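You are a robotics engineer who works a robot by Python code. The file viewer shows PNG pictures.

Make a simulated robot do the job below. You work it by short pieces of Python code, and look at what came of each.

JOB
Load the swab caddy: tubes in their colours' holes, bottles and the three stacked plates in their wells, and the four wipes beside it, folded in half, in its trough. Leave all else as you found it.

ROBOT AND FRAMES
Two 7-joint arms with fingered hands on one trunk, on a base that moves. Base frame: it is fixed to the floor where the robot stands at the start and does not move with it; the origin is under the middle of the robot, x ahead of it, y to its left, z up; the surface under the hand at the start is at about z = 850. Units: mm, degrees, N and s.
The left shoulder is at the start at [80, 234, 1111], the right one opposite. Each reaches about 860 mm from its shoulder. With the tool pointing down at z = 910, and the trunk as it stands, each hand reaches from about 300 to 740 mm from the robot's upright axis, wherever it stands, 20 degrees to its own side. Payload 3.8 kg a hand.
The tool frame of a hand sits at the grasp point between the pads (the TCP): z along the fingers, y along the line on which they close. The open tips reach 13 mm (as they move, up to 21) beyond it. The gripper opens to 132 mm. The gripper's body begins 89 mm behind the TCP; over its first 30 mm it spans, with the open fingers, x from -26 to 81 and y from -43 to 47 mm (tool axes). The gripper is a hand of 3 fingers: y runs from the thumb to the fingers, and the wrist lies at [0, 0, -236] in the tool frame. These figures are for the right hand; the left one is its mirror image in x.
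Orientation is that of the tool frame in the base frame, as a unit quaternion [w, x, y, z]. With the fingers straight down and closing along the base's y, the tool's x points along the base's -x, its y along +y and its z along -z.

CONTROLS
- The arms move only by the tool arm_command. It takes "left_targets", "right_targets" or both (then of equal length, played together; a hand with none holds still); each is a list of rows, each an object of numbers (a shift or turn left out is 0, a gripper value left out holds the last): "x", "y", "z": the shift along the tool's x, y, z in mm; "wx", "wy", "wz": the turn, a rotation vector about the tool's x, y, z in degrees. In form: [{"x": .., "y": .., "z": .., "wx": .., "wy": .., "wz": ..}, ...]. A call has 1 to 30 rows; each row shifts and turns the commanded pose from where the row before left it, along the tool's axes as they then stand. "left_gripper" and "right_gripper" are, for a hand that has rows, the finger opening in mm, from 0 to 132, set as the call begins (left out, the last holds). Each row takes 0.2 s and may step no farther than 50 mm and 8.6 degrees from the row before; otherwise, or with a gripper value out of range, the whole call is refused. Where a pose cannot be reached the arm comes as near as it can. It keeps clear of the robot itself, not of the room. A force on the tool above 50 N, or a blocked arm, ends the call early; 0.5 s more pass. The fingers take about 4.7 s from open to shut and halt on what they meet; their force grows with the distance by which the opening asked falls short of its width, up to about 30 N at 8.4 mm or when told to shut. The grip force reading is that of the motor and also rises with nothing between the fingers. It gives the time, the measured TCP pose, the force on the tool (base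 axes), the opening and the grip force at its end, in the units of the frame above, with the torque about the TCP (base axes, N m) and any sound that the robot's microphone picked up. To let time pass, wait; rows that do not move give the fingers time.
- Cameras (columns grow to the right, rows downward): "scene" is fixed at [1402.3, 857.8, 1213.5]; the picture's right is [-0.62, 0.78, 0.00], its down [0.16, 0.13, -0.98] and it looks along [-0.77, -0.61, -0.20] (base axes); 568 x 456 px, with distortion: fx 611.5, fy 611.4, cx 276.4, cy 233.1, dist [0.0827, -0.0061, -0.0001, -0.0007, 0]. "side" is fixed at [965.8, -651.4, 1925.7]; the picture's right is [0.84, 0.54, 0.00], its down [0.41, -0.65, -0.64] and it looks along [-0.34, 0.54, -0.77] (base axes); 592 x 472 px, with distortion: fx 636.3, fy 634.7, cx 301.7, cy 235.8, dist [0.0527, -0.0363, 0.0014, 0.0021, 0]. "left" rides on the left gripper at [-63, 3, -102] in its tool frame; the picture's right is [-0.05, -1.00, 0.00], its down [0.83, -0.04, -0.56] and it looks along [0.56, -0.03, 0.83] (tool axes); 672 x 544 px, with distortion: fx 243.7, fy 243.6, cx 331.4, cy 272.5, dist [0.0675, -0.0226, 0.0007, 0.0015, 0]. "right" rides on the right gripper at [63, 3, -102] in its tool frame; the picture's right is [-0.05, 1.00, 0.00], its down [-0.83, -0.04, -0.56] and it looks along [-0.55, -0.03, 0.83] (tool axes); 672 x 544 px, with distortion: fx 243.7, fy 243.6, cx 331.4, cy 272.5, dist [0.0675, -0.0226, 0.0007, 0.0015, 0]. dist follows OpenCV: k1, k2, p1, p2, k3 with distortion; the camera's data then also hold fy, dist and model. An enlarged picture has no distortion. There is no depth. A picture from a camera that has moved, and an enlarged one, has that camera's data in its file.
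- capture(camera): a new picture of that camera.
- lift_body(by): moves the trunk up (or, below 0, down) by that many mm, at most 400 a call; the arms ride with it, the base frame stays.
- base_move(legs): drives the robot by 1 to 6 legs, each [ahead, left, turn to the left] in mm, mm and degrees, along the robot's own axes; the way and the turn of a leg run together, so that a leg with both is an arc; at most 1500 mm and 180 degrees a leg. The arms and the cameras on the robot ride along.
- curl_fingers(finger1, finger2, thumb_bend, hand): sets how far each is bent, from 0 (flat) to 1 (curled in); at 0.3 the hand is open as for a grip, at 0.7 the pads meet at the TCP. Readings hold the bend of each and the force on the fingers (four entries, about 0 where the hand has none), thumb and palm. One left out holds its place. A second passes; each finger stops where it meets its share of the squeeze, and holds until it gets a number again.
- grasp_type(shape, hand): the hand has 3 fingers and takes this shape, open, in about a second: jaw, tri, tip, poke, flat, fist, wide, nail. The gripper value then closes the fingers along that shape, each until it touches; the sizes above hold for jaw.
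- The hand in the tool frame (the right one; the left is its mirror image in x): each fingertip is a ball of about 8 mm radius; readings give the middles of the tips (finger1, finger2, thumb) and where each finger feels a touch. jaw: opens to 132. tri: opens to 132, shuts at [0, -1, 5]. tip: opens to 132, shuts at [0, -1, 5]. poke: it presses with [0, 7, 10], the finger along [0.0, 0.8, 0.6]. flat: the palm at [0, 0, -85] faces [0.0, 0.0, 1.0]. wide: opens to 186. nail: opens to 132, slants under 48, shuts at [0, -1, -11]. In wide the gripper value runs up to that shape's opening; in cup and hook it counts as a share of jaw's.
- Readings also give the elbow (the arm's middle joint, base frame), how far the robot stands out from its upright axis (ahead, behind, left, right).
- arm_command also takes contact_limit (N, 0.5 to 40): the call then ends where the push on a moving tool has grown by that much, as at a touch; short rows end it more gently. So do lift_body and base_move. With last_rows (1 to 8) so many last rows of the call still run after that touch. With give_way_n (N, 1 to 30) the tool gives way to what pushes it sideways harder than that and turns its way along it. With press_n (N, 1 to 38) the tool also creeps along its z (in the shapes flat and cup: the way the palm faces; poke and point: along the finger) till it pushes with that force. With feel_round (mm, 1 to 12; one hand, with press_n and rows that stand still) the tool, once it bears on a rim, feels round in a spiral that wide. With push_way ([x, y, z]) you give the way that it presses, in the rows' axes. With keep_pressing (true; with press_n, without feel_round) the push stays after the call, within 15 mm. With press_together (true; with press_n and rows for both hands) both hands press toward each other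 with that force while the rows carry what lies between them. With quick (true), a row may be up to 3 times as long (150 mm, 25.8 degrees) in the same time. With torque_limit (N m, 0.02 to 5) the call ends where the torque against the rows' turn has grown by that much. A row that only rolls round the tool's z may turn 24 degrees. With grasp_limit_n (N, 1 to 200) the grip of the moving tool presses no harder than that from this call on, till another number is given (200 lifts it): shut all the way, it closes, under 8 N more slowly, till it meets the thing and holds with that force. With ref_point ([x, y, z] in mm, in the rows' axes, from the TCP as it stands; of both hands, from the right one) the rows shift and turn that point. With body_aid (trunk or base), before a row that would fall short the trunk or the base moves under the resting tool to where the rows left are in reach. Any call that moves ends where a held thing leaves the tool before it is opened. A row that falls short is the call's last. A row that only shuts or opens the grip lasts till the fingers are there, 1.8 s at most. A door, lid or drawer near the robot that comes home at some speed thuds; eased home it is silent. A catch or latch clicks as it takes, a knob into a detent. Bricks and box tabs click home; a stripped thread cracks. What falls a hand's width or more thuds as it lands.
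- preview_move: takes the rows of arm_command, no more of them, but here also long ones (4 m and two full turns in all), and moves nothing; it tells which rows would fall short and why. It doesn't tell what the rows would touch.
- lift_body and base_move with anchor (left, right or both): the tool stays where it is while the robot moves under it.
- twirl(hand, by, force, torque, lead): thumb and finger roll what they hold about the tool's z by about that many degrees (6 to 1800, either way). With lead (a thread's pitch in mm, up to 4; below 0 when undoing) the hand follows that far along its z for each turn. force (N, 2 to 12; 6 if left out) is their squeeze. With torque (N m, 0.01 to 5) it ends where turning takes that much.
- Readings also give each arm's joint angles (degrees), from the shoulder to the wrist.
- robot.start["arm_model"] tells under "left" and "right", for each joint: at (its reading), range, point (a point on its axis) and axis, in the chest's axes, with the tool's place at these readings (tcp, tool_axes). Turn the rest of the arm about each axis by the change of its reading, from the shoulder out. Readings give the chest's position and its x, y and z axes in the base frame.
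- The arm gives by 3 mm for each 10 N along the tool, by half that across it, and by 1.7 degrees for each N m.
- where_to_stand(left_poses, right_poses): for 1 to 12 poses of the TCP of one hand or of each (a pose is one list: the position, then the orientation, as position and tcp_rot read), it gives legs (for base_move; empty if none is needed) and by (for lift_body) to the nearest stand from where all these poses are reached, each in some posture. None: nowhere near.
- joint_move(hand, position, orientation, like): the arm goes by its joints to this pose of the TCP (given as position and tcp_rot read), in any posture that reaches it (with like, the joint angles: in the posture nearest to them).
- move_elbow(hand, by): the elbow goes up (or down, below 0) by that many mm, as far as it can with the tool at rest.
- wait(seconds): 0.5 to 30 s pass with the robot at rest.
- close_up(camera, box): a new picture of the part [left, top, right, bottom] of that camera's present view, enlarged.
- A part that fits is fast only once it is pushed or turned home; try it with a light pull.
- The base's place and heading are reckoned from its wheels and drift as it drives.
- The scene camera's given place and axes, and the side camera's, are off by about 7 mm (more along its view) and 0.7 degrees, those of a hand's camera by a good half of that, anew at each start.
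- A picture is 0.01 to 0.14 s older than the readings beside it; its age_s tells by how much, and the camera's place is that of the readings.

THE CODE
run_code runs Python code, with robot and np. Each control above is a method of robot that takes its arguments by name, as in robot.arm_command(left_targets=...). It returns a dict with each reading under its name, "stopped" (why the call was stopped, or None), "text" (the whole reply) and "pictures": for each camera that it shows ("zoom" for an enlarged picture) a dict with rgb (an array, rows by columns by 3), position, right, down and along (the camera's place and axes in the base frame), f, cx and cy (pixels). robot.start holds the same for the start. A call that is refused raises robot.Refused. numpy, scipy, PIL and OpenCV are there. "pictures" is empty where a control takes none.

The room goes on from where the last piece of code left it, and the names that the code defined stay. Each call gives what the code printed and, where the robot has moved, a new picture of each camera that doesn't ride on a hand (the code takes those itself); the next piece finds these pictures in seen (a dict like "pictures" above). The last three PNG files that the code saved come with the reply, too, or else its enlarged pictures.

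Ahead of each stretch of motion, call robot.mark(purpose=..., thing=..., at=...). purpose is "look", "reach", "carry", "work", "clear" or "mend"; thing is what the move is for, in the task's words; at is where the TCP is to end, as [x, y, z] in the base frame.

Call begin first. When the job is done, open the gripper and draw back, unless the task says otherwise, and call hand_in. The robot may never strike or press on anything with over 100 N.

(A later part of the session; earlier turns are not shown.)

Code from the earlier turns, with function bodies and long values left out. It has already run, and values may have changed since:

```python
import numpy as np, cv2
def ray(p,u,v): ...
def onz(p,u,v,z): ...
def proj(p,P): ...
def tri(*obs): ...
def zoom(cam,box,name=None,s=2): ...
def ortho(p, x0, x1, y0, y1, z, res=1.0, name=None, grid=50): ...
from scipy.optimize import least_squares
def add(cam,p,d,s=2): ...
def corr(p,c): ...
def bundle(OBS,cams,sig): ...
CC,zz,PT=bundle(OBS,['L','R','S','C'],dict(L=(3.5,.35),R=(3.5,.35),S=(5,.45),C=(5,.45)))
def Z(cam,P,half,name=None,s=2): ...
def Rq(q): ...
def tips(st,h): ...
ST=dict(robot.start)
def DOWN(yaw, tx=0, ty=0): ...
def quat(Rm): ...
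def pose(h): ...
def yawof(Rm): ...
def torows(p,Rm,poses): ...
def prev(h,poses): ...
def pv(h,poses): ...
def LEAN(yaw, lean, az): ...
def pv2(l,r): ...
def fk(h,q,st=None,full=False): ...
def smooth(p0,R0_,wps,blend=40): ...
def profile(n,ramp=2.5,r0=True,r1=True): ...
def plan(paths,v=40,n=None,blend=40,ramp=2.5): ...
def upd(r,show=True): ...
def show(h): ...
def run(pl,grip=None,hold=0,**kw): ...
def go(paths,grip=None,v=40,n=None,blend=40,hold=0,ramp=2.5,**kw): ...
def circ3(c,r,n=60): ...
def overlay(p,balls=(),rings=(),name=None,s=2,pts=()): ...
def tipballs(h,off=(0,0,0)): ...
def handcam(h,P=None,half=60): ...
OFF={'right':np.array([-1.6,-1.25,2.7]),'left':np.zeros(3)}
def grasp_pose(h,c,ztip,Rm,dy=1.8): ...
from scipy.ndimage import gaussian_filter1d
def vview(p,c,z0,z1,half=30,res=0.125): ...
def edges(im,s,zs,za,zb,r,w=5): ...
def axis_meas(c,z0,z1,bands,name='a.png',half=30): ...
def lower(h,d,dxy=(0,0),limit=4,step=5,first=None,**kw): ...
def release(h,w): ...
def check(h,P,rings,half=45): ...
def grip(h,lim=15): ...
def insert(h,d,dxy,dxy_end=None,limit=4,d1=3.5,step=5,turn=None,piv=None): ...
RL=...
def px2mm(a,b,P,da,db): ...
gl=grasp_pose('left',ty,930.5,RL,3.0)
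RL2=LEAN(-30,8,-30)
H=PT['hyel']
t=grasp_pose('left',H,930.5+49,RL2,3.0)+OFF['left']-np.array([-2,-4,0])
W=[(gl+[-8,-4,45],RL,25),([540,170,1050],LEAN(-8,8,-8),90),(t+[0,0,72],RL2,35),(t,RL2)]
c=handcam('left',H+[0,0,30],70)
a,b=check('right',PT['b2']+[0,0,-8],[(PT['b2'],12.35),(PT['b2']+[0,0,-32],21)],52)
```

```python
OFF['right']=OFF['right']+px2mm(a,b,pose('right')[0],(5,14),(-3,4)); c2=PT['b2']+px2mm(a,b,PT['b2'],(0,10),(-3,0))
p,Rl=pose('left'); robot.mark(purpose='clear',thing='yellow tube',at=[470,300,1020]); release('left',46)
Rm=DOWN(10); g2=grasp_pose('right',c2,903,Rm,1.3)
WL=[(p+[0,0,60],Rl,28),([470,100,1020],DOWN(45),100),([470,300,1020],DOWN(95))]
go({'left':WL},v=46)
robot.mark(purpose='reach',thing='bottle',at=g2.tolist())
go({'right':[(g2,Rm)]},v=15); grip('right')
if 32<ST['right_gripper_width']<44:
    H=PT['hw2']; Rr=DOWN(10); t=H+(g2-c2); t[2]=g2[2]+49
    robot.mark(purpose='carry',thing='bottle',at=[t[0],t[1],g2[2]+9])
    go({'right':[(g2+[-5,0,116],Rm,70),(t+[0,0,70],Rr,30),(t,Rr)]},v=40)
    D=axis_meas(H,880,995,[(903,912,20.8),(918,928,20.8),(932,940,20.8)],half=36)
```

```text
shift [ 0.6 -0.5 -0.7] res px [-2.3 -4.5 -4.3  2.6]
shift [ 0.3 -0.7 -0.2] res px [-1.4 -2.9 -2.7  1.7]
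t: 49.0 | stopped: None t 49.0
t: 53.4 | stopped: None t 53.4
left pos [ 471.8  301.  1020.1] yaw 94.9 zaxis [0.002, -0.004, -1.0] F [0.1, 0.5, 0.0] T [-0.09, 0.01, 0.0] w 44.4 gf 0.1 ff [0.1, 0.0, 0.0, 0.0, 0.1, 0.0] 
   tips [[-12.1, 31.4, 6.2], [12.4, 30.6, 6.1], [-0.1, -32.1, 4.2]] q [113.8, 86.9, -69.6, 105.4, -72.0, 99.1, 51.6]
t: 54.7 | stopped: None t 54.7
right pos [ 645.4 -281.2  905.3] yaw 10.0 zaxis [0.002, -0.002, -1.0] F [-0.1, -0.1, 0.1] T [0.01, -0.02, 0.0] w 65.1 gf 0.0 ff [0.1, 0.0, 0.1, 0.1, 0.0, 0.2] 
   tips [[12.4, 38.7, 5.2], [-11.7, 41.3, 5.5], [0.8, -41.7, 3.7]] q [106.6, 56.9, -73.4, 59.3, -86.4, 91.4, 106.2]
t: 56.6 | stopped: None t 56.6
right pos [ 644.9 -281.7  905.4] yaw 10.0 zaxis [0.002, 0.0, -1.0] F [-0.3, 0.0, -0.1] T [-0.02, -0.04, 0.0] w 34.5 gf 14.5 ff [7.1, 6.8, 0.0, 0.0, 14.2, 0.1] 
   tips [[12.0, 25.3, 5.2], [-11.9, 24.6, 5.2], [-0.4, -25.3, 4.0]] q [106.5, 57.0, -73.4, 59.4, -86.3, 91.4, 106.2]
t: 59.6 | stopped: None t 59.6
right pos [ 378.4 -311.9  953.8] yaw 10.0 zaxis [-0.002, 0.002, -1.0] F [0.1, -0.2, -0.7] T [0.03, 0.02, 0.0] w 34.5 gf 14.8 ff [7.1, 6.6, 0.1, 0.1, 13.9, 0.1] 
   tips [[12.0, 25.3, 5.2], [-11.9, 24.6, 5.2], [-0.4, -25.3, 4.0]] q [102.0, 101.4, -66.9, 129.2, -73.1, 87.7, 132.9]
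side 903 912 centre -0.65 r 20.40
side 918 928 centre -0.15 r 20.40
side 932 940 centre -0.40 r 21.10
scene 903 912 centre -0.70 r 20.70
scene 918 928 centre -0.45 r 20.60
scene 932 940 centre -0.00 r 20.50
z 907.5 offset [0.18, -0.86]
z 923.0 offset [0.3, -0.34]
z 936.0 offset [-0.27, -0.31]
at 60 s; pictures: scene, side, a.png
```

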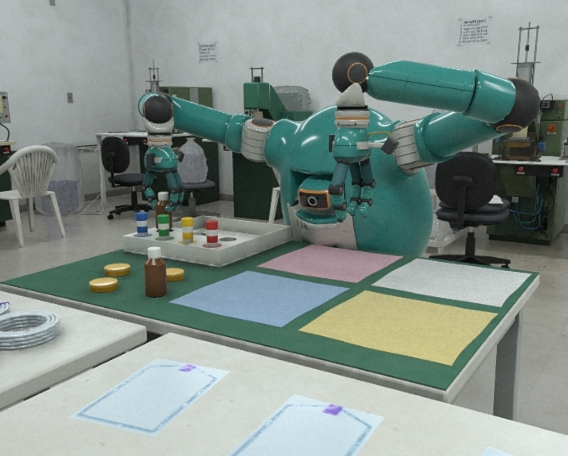

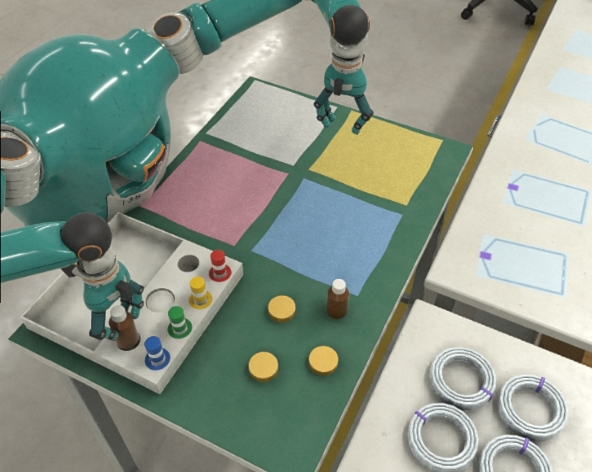

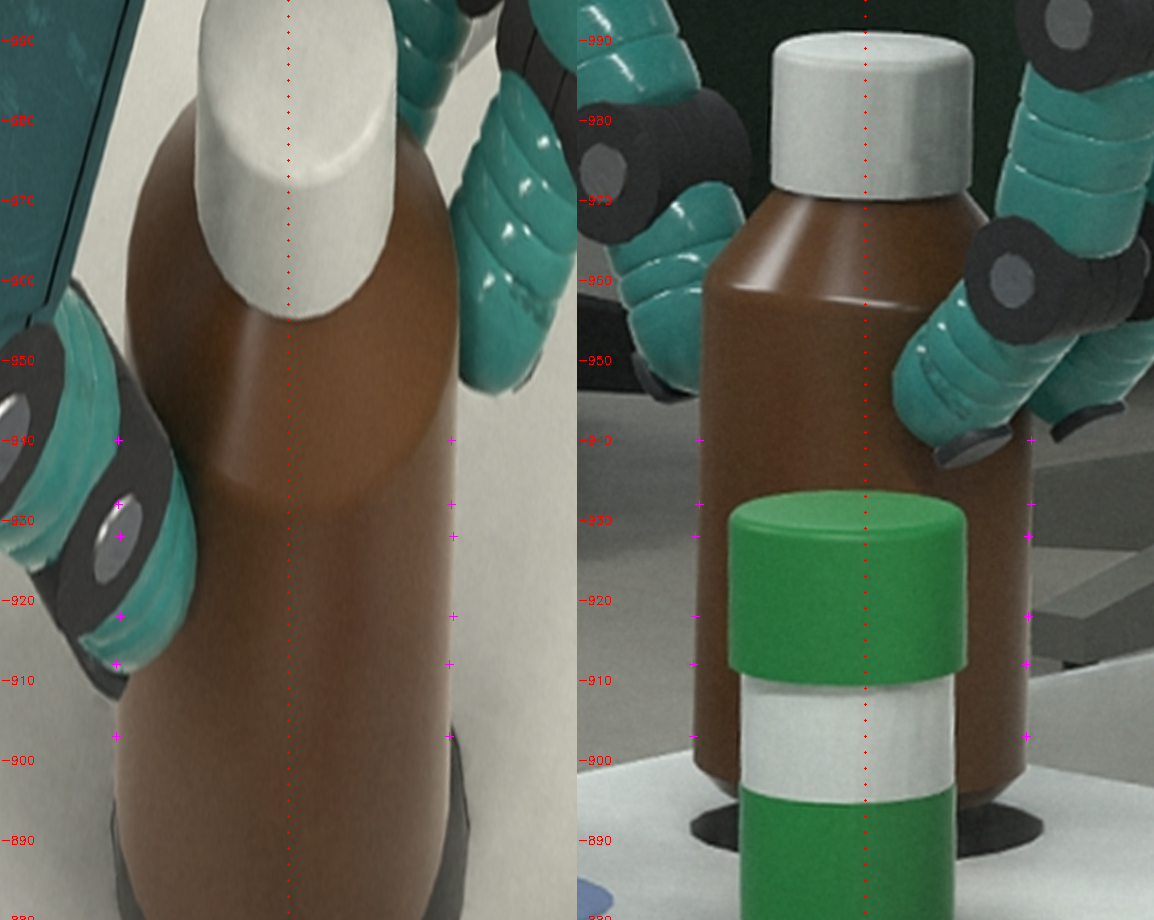

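```python
r=insert('right',43,(-0.2,1.4),(-0.2,0.9))
b=Z('side',[375,-310,910],70,'a.png')
```

```text
t: 62.2 | stopped: stopped in row 9 (right hand): the force on the tool changed by as much as was asked; the commanded pose now lies on the row's line, as far along as the tool got t 62.2
right pos [ 378.6 -310.8  914.2] yaw 10.0 zaxis [-0.0, 0.004, -1.0] F [0.2, -0.2, 0.9] T [-0.01, 0.04, 0.0] w 34.5 gf 14.5 ff [7.4, 7.3, 0.1, 0.0, 15.0, 0.1] 
   tips [[12.0, 25.3, 5.2], [-11.9, 24.6, 5.2], [-0.4, -25.3, 4.0]] q [97.1, 100.4, -69.1, 130.8, -78.4, 82.4, 133.9]
at 62 s; pictures: scene, side, a.png
```

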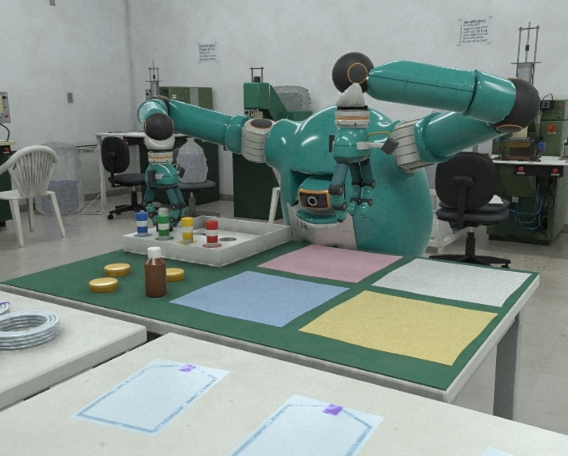

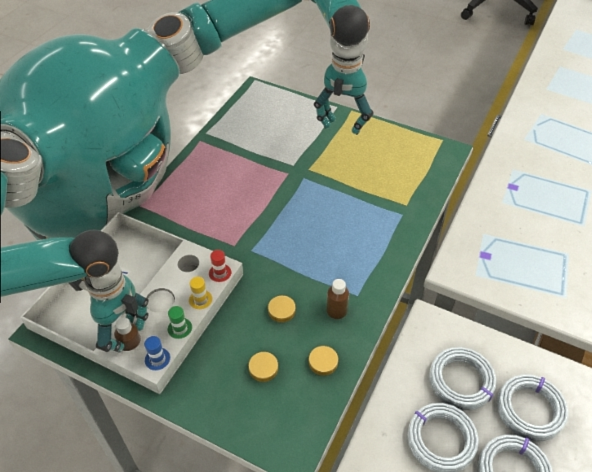

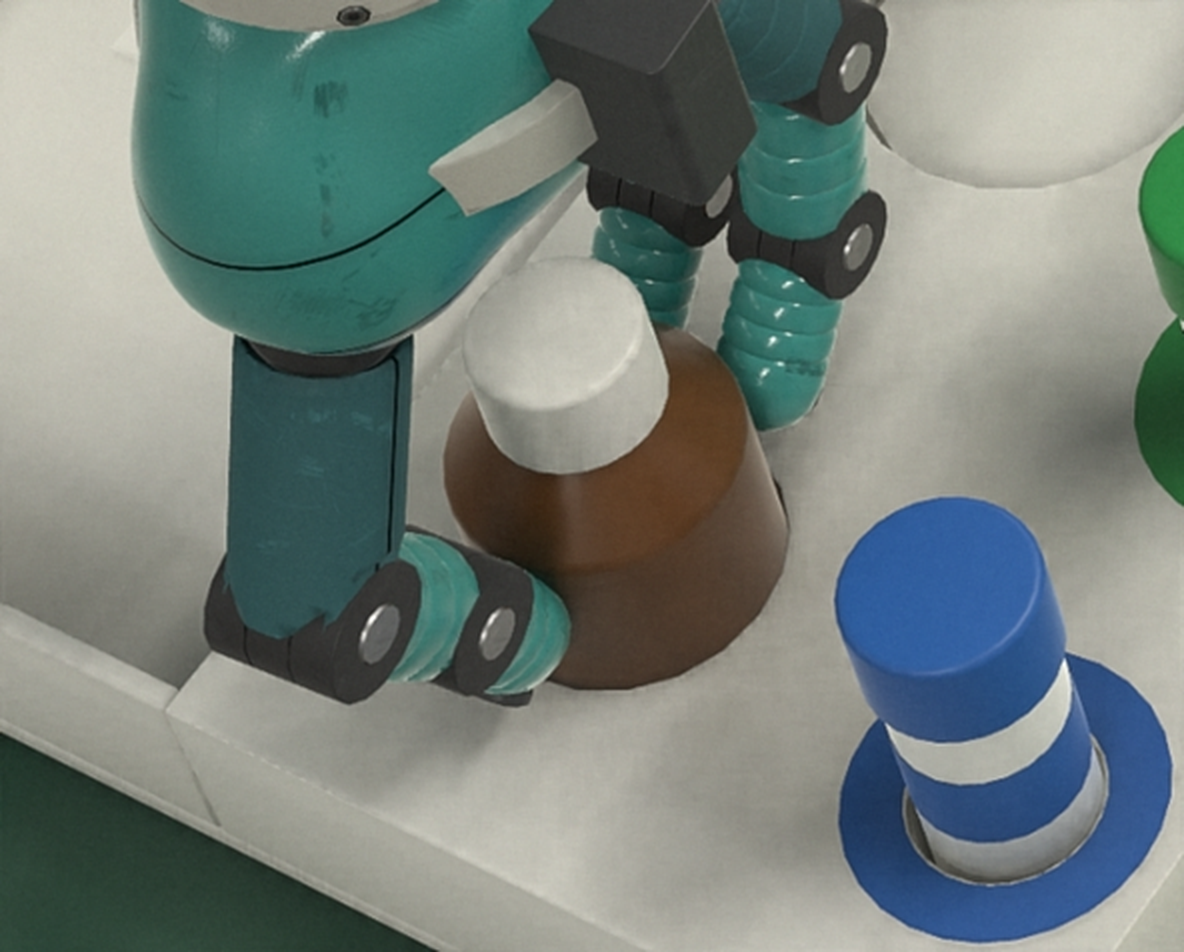

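```python
p,Rr=pose('right'); robot.mark(purpose='clear',thing='bottle',at=[p[0],p[1],990]); release('right',62)
OFF['right']=np.array([-3.6,-0.7,2.3]); Rm=DOWN(10); g1=grasp_pose('right',PT['b1'],903,Rm,1.3)
robot.mark(purpose='reach',thing='second bottle',at=g1.tolist())
W=[(p+[0,0,80],Rr,28),(g1+[-3,-2,76],Rm,28),(g1+[0,0,34],Rm)]
print(pv('right',plan({'right':W},v=44)['right']))
go({'right':W},{'right':66},v=44)
a,b=check('right',PT['b1']+[0,0,-8],[(PT['b1'],12.35),(PT['b1']+[0,0,-29],20.7)],52)
```

```text
t: 63.6 | stopped: None t 63.6
every row is in reach
t: 67.0 | stopped: None t 67.0
right pos [657.7 -25.2 937.7] yaw 10.0 zaxis [-0.002, -0.002, -1.0] F [0.3, -0.1, -0.3] T [0.02, 0.05, -0.01] w 65.5 gf 0.0 ff [0.1, 0.0, 0.0, 0.0, 0.1, 0.0] 
   tips [[11.8, 40.7, 5.3], [-12.8, 41.2, 5.2], [-0.2, -42.3, 3.6]] q [120.3, 17.7, -74.7, 24.3, -87.3, 95.1, 112.6]
[[619.0, 179.0], [828.0, 243.0], [457.0, 778.0]] px/mm 9.1
[[927.0, 466.0], [792.0, 515.0], [272.0, 395.0]] px/mm 9.0
at 67 s; pictures: scene, side, a.png, b.png
```

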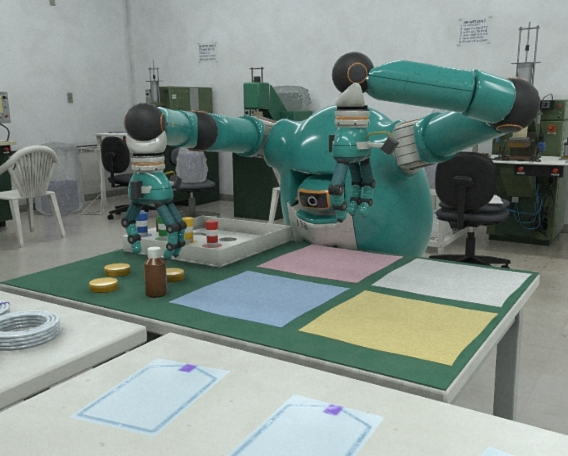

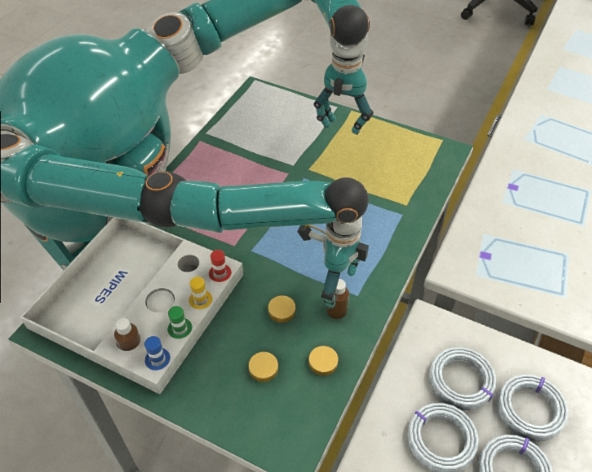

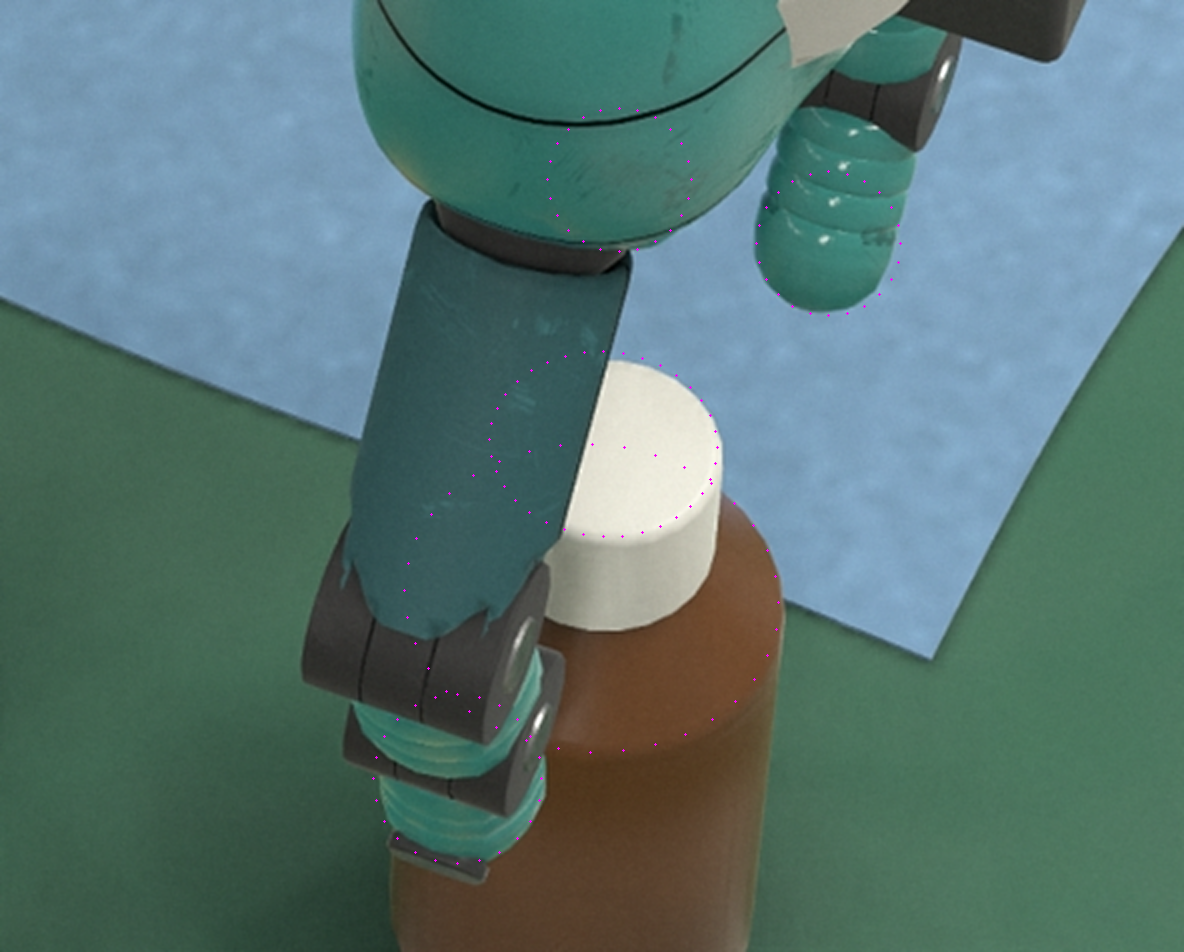

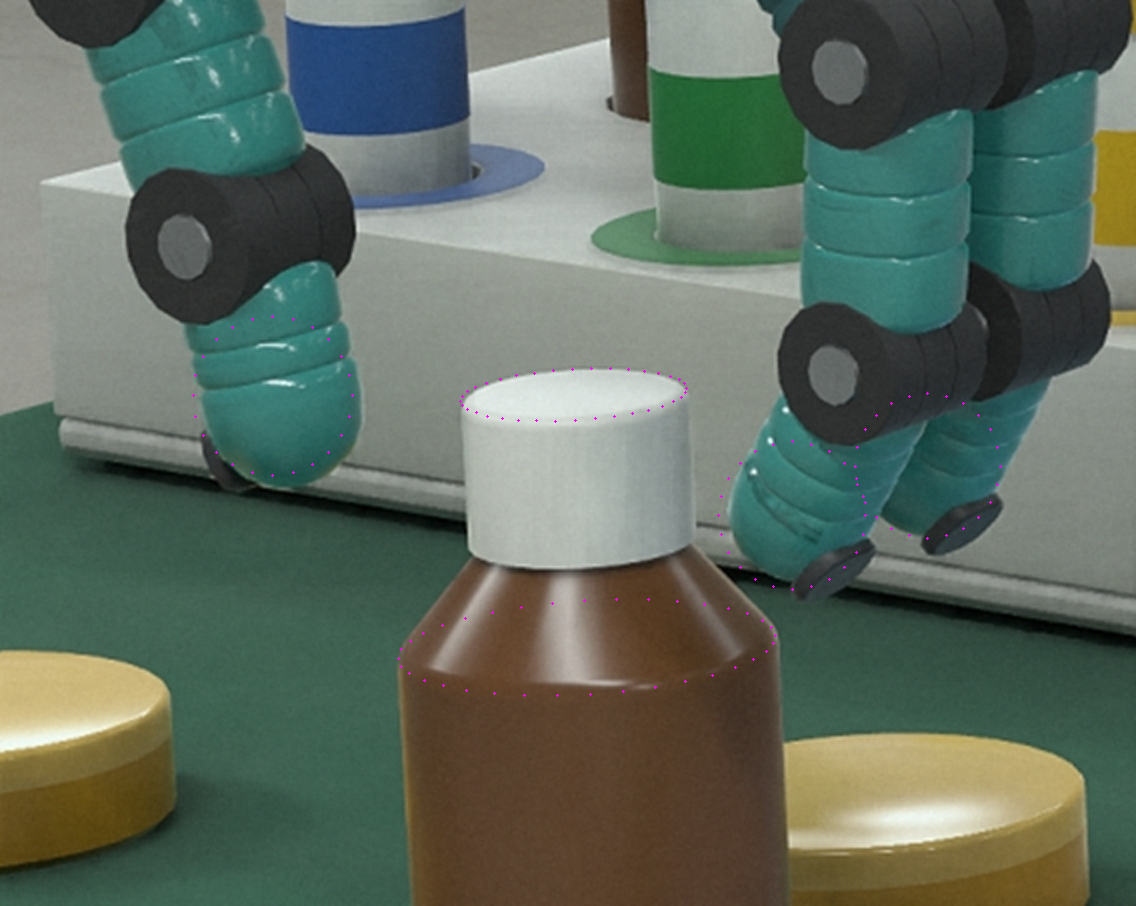

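```python
OFF['right']=OFF['right']+px2mm(a,b,pose('right')[0],(0,0),(10,3)); c1=PT['b1']+px2mm(a,b,PT['b1'],(5,5),(0,0))
g1=grasp_pose('right',c1,903,Rm,1.8)
go({'right':[(g1,Rm)]},v=15); grip('right')
if 32<ST['right_gripper_width']<44:
    H=PT['hw1']; Rr=DOWN(22); t=H+[2.8,-0.5,0]; t[2]=g1[2]+48
    robot.mark(purpose='carry',thing='second bottle',at=[t[0],t[1],g1[2]+9])
    W=[(g1+[-3,0,35],Rm,25),(g1+[-90,-25,116],DOWN(14),60),(t+[0,0,68],Rr,28),(t,Rr)]
    print(pv('right',plan({'right':W},v=42)['right']))
    go({'right':W},v=42)
    D=axis_meas(H,880,995,[(903,912,20.6),(918,928,20.6),(932,940,20.6)],half=36)
```

```text
shift [-0.5  0.6 -0.6] res px [-1.2 -2.9 -2.6  1.9]
shift [ 0.4  0.1 -0.1] res px [-1.2 -3.  -2.6  1.9]
t: 68.1 | stopped: None t 68.1
right pos [658.8 -25.5 906.1] yaw 10.0 zaxis [-0.002, -0.002, -1.0] F [0.1, 0.3, 0.0] T [-0.04, 0.02, -0.01] w 65.5 gf 0.1 ff [0.1, 0.1, 0.0, 0.0, 0.0, 0.1] 
   tips [[11.8, 40.7, 5.3], [-12.8, 41.2, 5.2], [-0.2, -42.3, 3.6]] q [117.4, 17.8, -75.3, 26.3, -87.8, 92.3, 113.5]
t: 70.0 | stopped: None t 70.0
right pos [658.9 -25.7 906. ] yaw 10.0 zaxis [-0.002, -0.002, -1.0] F [-0.1, -0.1, 0.1] T [-0.02, -0.04, 0.0] w 34.0 gf 15.1 ff [7.3, 6.2, 0.0, 0.1, 13.5, 0.0] 
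   tips [[11.8, 26.3, 4.6], [-11.6, 26.2, 4.7], [-0.4, -25.2, 3.9]] q [117.4, 17.9, -75.3, 26.3, -87.8, 92.3, 113.5]
every row is in reach
t: 73.0 | stopped: None t 73.0
right pos [ 358.7 -112.3  952.8] yaw 22.1 zaxis [0.0, -0.002, -1.0] F [0.4, 0.3, -0.7] T [-0.06, 0.07, -0.01] w 34.3 gf 15.5 ff [7.4, 6.7, 0.0, 0.0, 14.0, 0.0] 
   tips [[11.8, 26.3, 4.6], [-11.6, 26.2, 4.7], [-0.4, -25.2, 3.9]] q [114.4, 64.4, -68.9, 130.4, -74.9, 90.4, 160.3]
side 903 912 centre 0.15 r 20.40
side 918 928 centre 0.60 r 20.20
side 932 940 centre 0.40 r 20.60
scene 903 912 centre -1.85 r 20.60
scene 918 928 centre -1.45 r 20.70
scene 932 940 centre -0.80 r 20.70
z 907.5 offset [1.5, -1.13]
z 923.0 offset [1.53, -0.55]
z 936.0 offset [0.9, -0.26]
at 73 s; pictures: scene, side, a.png
```

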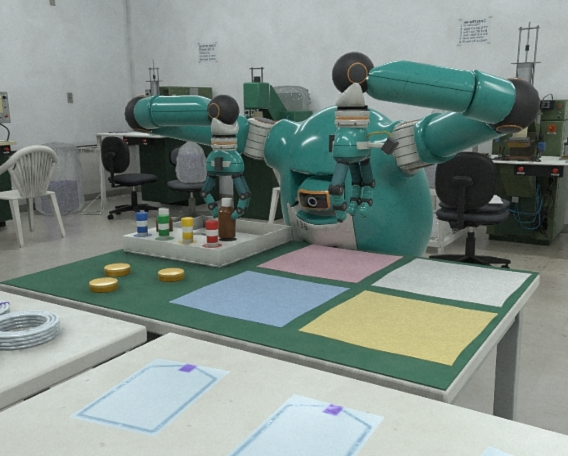

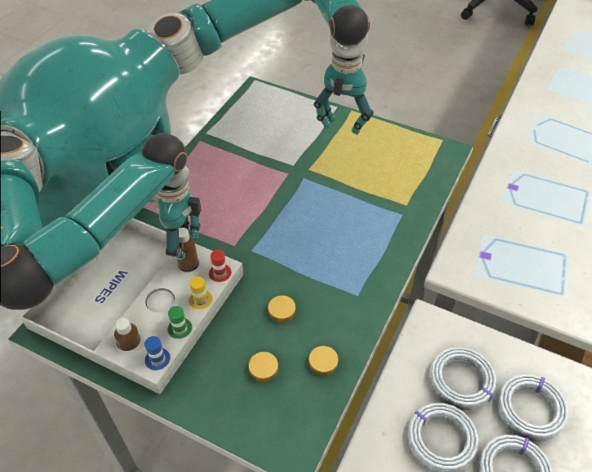

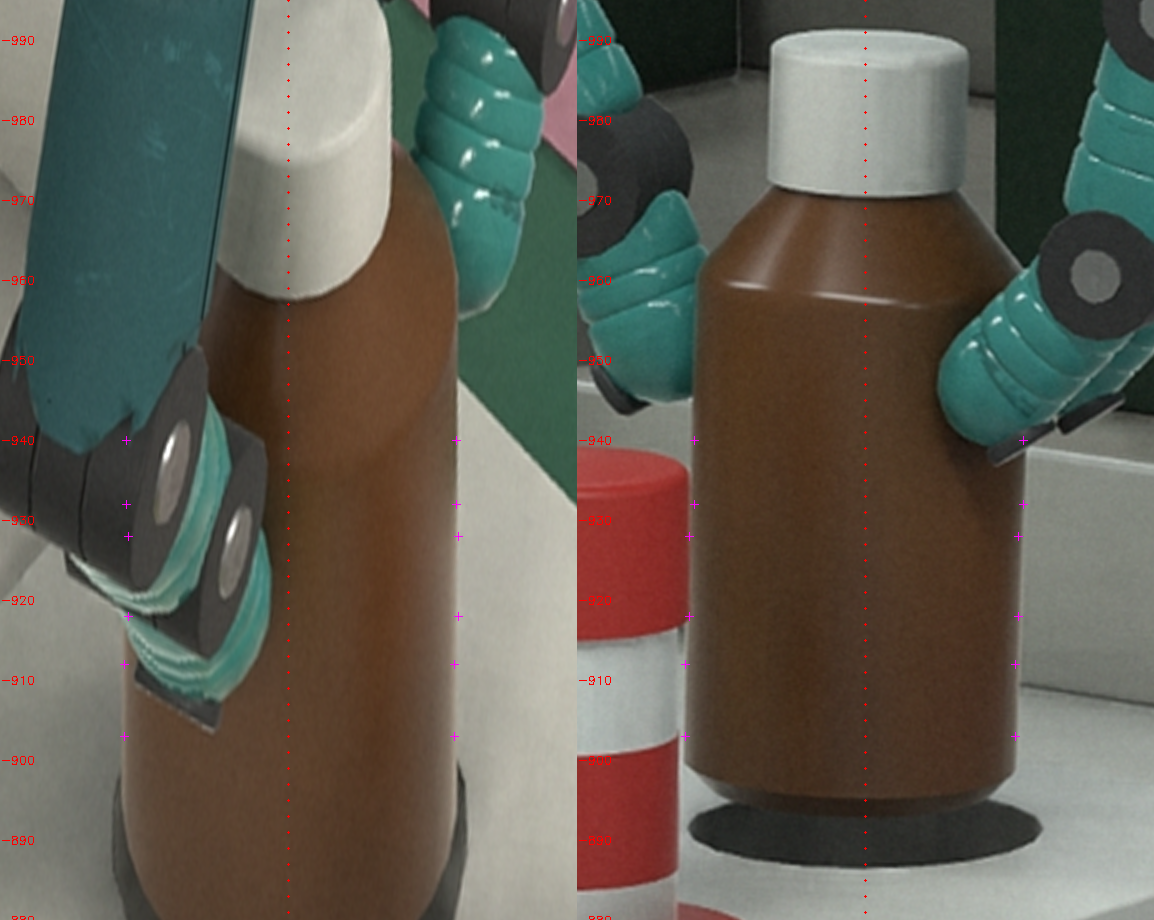

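```python
r=insert('right',43,(-1.5,1.4),(-1.2,0.9))
if abs(ST['right_position'][2]-914)<2:
    p,Rr=pose('right'); robot.mark(purpose='clear',thing='second bottle',at=[p[0],p[1],990]); release('right',60)
    OFF['right']=np.array([-3.4,-0.3,2.3]); Rm=DOWN(10); gA=grasp_pose('right',PT['pA'],861.5,Rm,1.2)
    robot.mark(purpose='reach',thing='first plate',at=gA.tolist())
    go({'right':[(p+[0,0,78],Rr,25),(gA+[-15,0,122],Rm,70),(gA+[0,0,24],Rm)]},{'right':76},v=42)
    a,b=check('right',PT['pA']+[0,0,10],[(PT['pA'],26.75)],58)
```

```text
t: 75.5 | stopped: stopped in row 9 (right hand): the force on the tool changed by as much as was asked; the commanded pose now lies on the row's line, as far along as the tool got t 75.5
right pos [ 357.7 -111.2  913.8] yaw 22.1 zaxis [0.0, 0.0, -1.0] F [0.2, -0.1, 0.7] T [0.01, 0.01, 0.0] w 34.5 gf 15.1 ff [8.3, 7.3, 0.1, 0.0, 15.6, 0.0] 
   tips [[11.8, 26.3, 4.6], [-12.3, 24.8, 4.5], [-0.4, -25.2, 3.9]] q [111.0, 63.3, -72.7, 132.0, -81.0, 87.0, 161.5]
t: 76.8 | stopped: None t 76.8
t: 79.4 | stopped: None t 79.4
right pos [566.6 -84.6 888.7] yaw 9.9 zaxis [0.001, 0.006, -1.0] F [-0.2, 0.2, 0.0] T [-0.04, -0.03, 0.0] w 75.4 gf 0.0 ff [0.0, 0.0, 0.0, 0.1, 0.0, 0.0] 
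   tips [[11.7, 46.2, 5.3], [-11.9, 46.0, 5.2], [-0.2, -47.5, 4.8]] q [110.5, 46.1, -77.0, 81.4, -85.5, 87.6, 139.5]
[[657.0, 124.0], [832.0, 184.0], [436.0, 748.0]] px/mm 8.2
[[912.0, 390.0], [797.0, 433.0], [266.0, 329.0]] px/mm 7.8
at 79 s; pictures: scene, side, a.png, b.png
```

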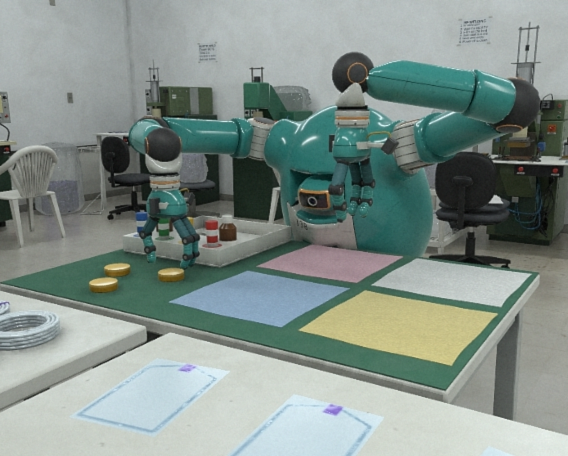

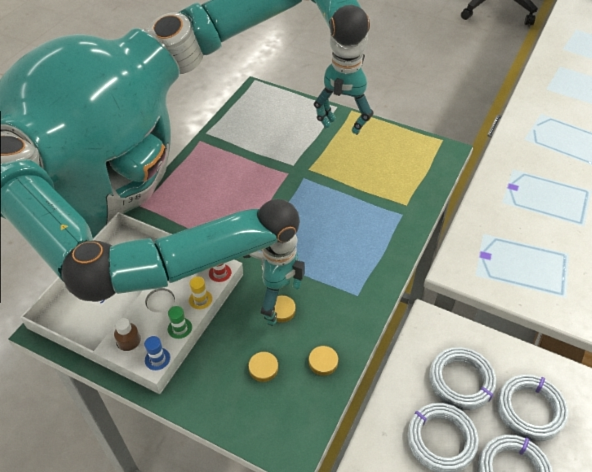

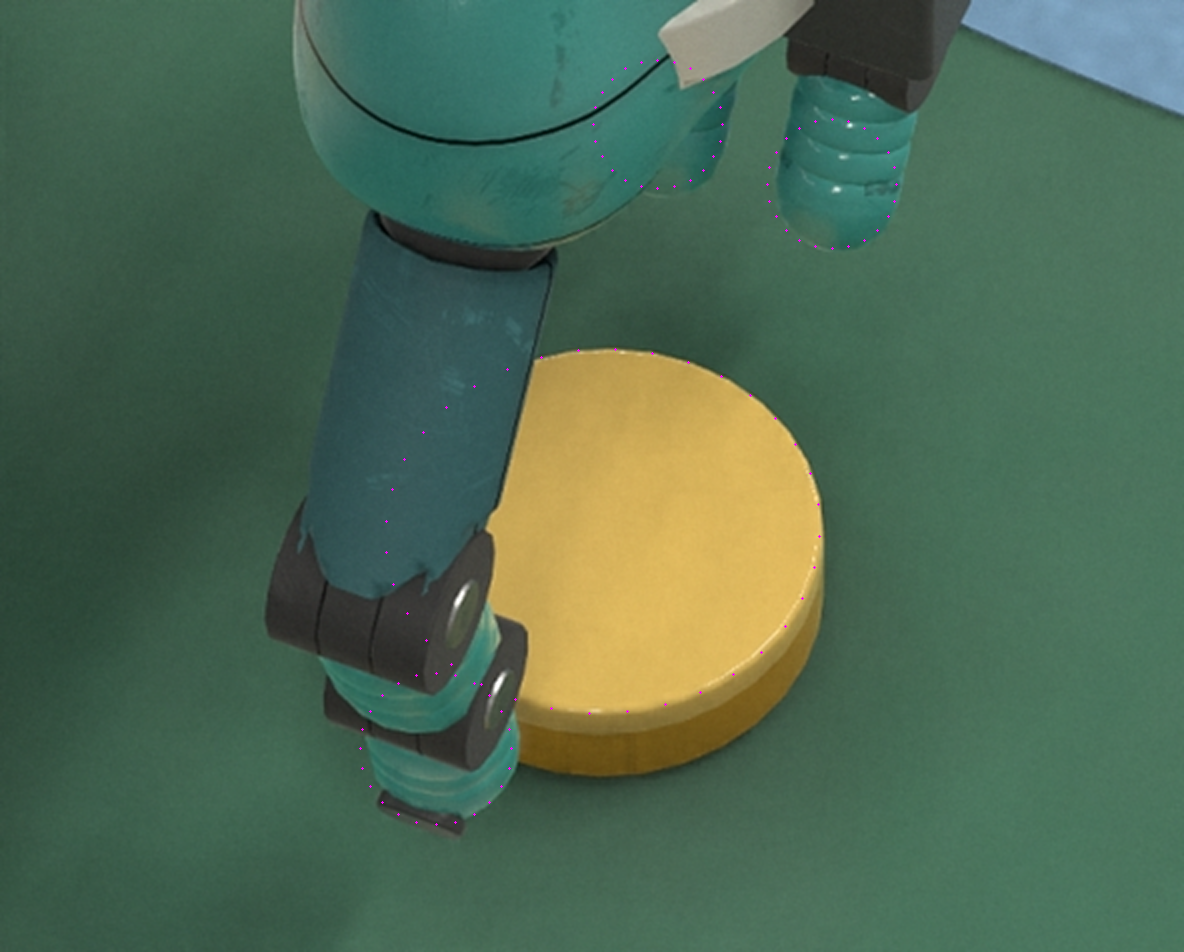

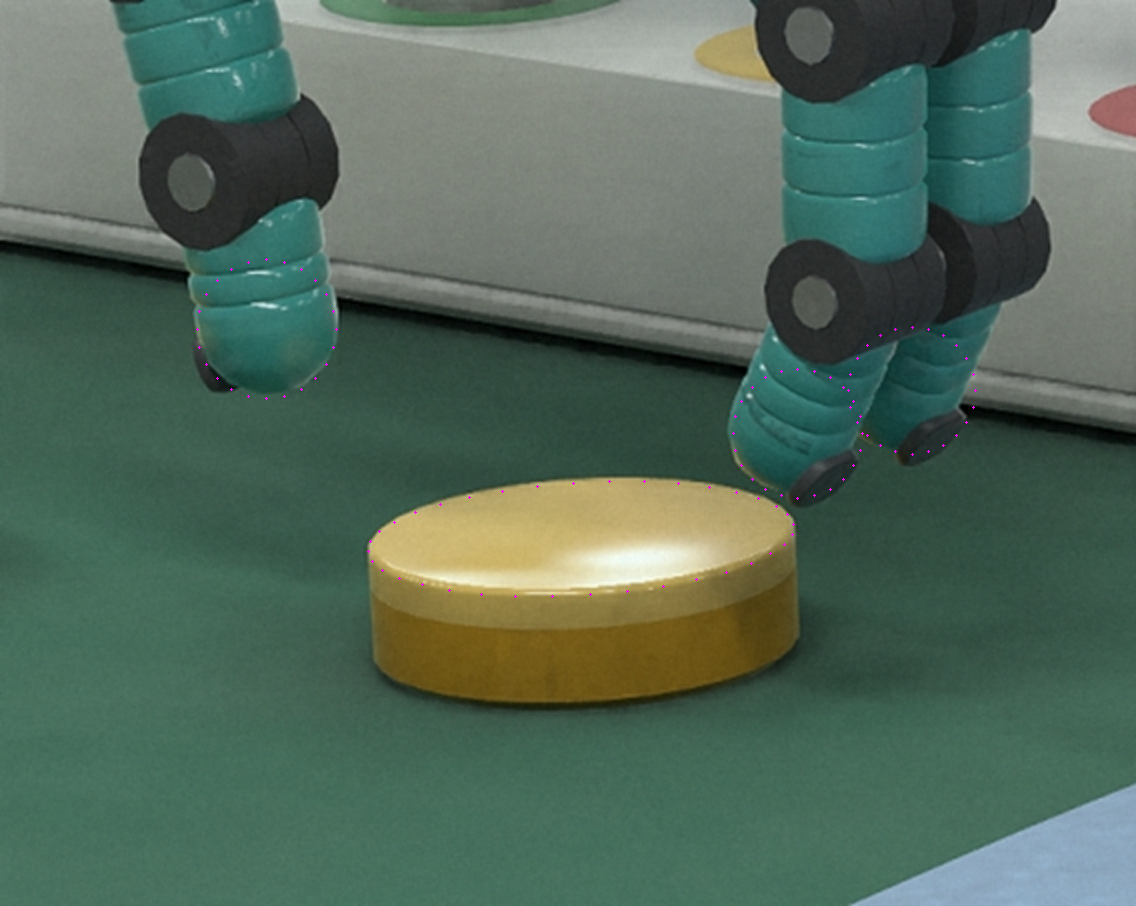

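```python
OFF['right']=OFF['right']+px2mm(a,b,pose('right')[0],(8,2),(-2,-3))
gA=grasp_pose('right',PT['pA'],861.3,Rm,1.4)
go({'right':[(gA,Rm)]},v=10); grip('right',10)
b=Z('scene',PT['pA'],45,'c.png')
if 42<ST['right_gripper_width']<56:
    H=PT['hpl']; t=H+(gA-PT['pA']); t[2]=gA[2]+47.5
    robot.mark(purpose='carry',thing='first plate',at=[t[0],t[1],gA[2]+40])
    go({'right':[(gA+[-10,-6,118],Rm,60),(t+[0,0,70],Rm,24),(t,Rm)]},v=40)
    a=Z('side',H+[0,0,10],45); b=Z('scene',H+[0,0,10],45)
    overlay(a,[],[(H,28),(H+[0,0,19.5],26.75)],'a.png'); overlay(b,[],[(H,28),(H+[0,0,19.5],26.75)],'b.png')
```

```text
shift [0.9 0.3 0.4] res px [-0.9 -2.2 -2.   1.5]
t: 80.7 | stopped: None t 80.7
right pos [565.3 -84.4 862.8] yaw 9.9 zaxis [-0.004, 0.002, -1.0] F [-0.3, -0.1, -0.1] T [0.01, -0.04, 0.0] w 75.4 gf 0.2 ff [0.0, 0.0, 0.0, 0.0, 0.0, 0.0] 
   tips [[11.7, 46.2, 5.3], [-11.9, 46.0, 5.2], [-0.2, -47.5, 4.8]] q [108.4, 45.2, -78.0, 81.2, -87.1, 85.8, 139.6]
t: 82.5 | stopped: None t 82.5
right pos [565.2 -84.4 862.7] yaw 10.0 zaxis [-0.004, -0.0, -1.0] F [-0.2, -0.1, -0.2] T [0.02, -0.03, 0.0] w 47.1 gf 10.0 ff [4.3, 4.4, 0.0, 0.0, 8.6, 0.0] 
   tips [[12.7, 31.7, 5.3], [-12.6, 32.2, 5.5], [-0.7, -32.2, 4.7]] q [108.4, 45.2, -78.0, 81.2, -87.1, 85.8, 139.6]
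t: 85.3 | stopped: None t 85.3
right pos [ 367.7 -213.4  909.5] yaw 10.2 zaxis [0.004, 0.0, -1.0] F [-0.4, -0.1, -0.3] T [0.02, -0.06, 0.0] w 46.9 gf 10.2 ff [4.9, 4.4, 0.0, 0.1, 9.2, 0.0] 
   tips [[12.4, 31.1, 4.8], [-11.7, 30.3, 5.5], [-0.7, -32.2, 4.7]] q [103.5, 83.7, -70.4, 135.4, -80.8, 85.1, 155.6]
at 85 s; pictures: scene, side, c.png, a.png, b.png
```

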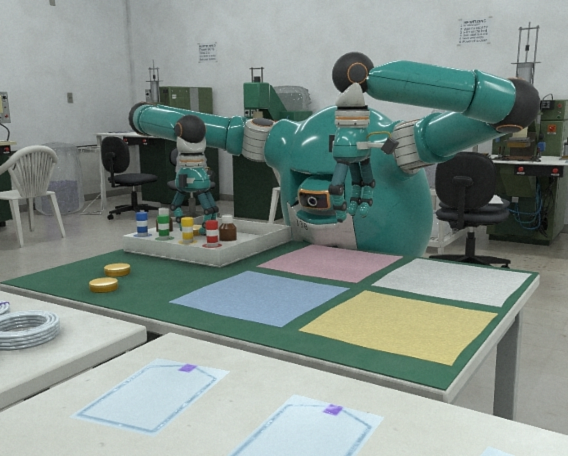

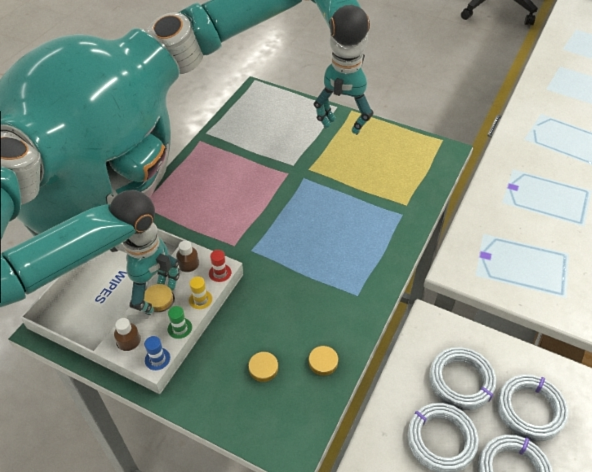

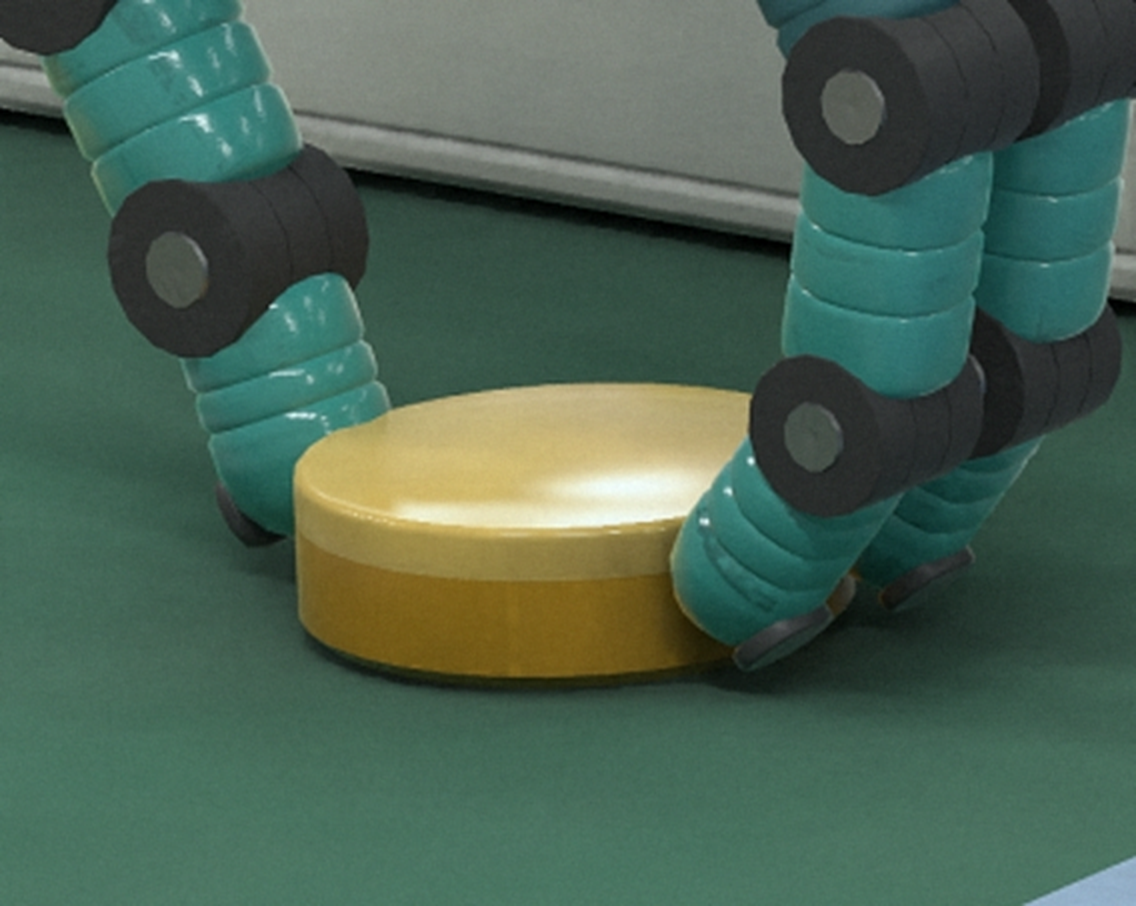

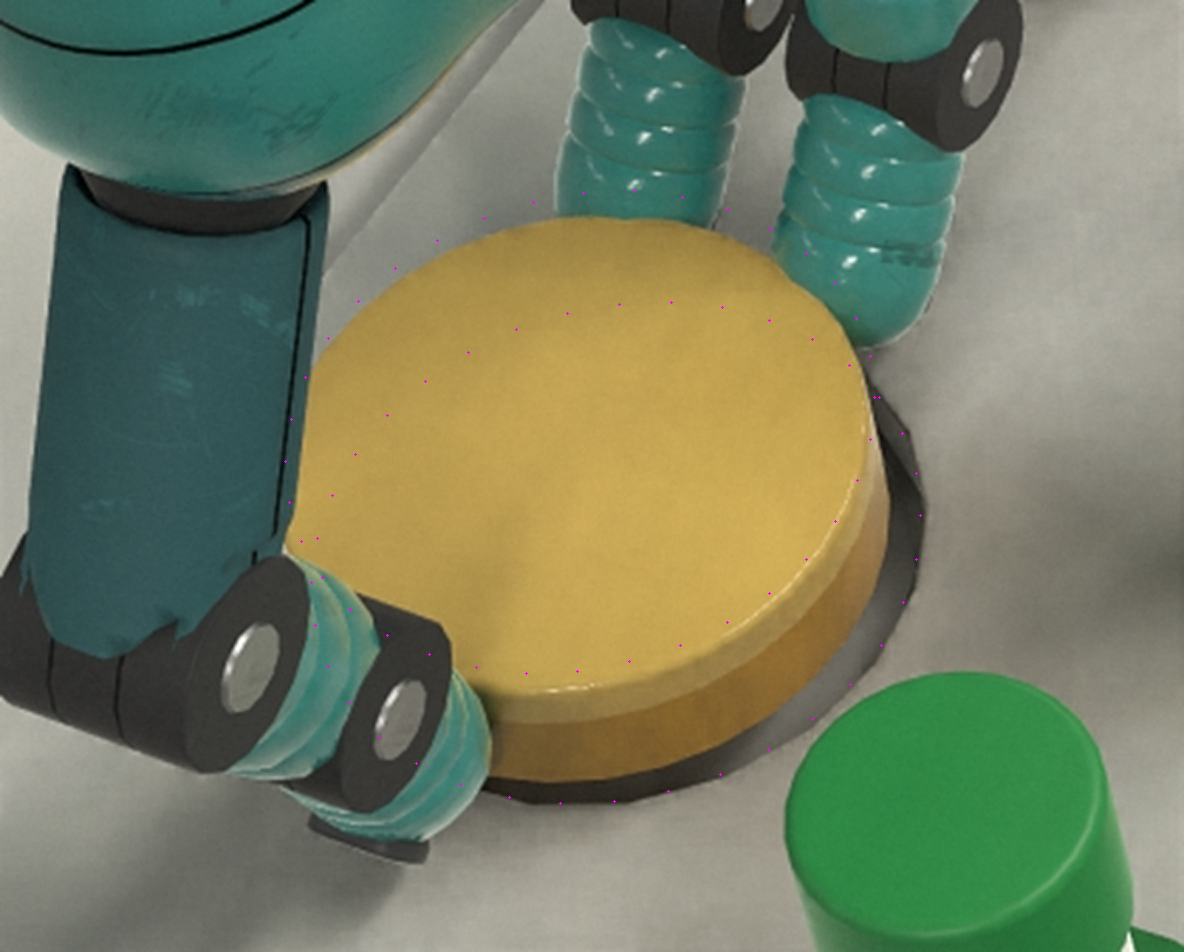

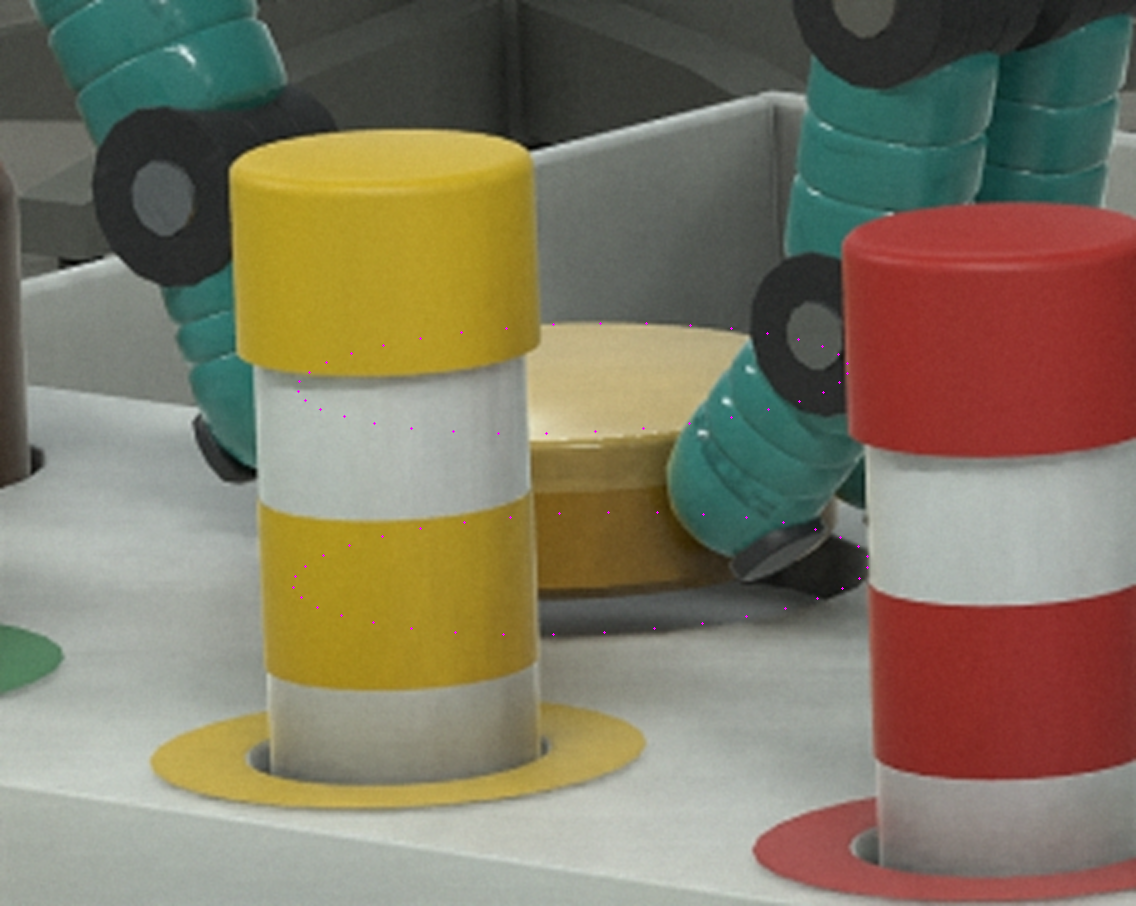

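```python
def fitring(p,c,r,angs=None,w=3.0,free_r=False):
    # fit a level circle at height c[2] to colour edges
    c=np.array(c,float); A=np.radians(np.arange(0,360,4) if angs is None else np.array(angs)); rs=np.arange(r-w,r+w,0.05)
    P=c+np.stack([np.outer(np.cos(A),rs),np.outer(np.sin(A),rs),np.zeros((len(A),len(rs)))],-1)
    uv=proj(p,P.reshape(-1,3)).reshape(P.shape[:2]+(2,)).astype(np.float32)
    f=cv2.remap(p['rgb'].astype(np.float32),uv[...,0],uv[...,1],cv2.INTER_CUBIC)
    g=np.linalg.norm(gaussian_filter1d(f,4,axis=1,order=1),axis=2); re=rs[g.argmax(1)]
    F=lambda v:re-((v[2] if free_r else r)+v[0]*np.cos(A)+v[1]*np.sin(A))
    s=least_squares(F,[0,0,r],loss='cauchy',f_scale=0.25); print('d',np.round(s.x,2).tolist(),'inliers',(abs(F(s.x))<0.4).mean().round(2)); return s.x
fitring(a,H+[0.3,-2,19.3],26.75,free_r=True)
print(px2mm(a,b,H+[0,0,19.5],(-9,22),(-18,2)))
ortho(a,H[0]-40,H[0]+40,H[1]-40,H[1]+40,911.1,0.1,'a.png',10)
c=handcam('right',H+[0,0,10],100); overlay(c,[],[],'b.png');
```

```text
d [0.52, -0.33, 26.67] inliers 0.66
shift [ 0.6 -2.1 -0.4] res px [-0.3 -1.  -0.8  0.7]
[ 0.6 -2.1 -0.4]
at 85 s; pictures: a.png, b.png
```

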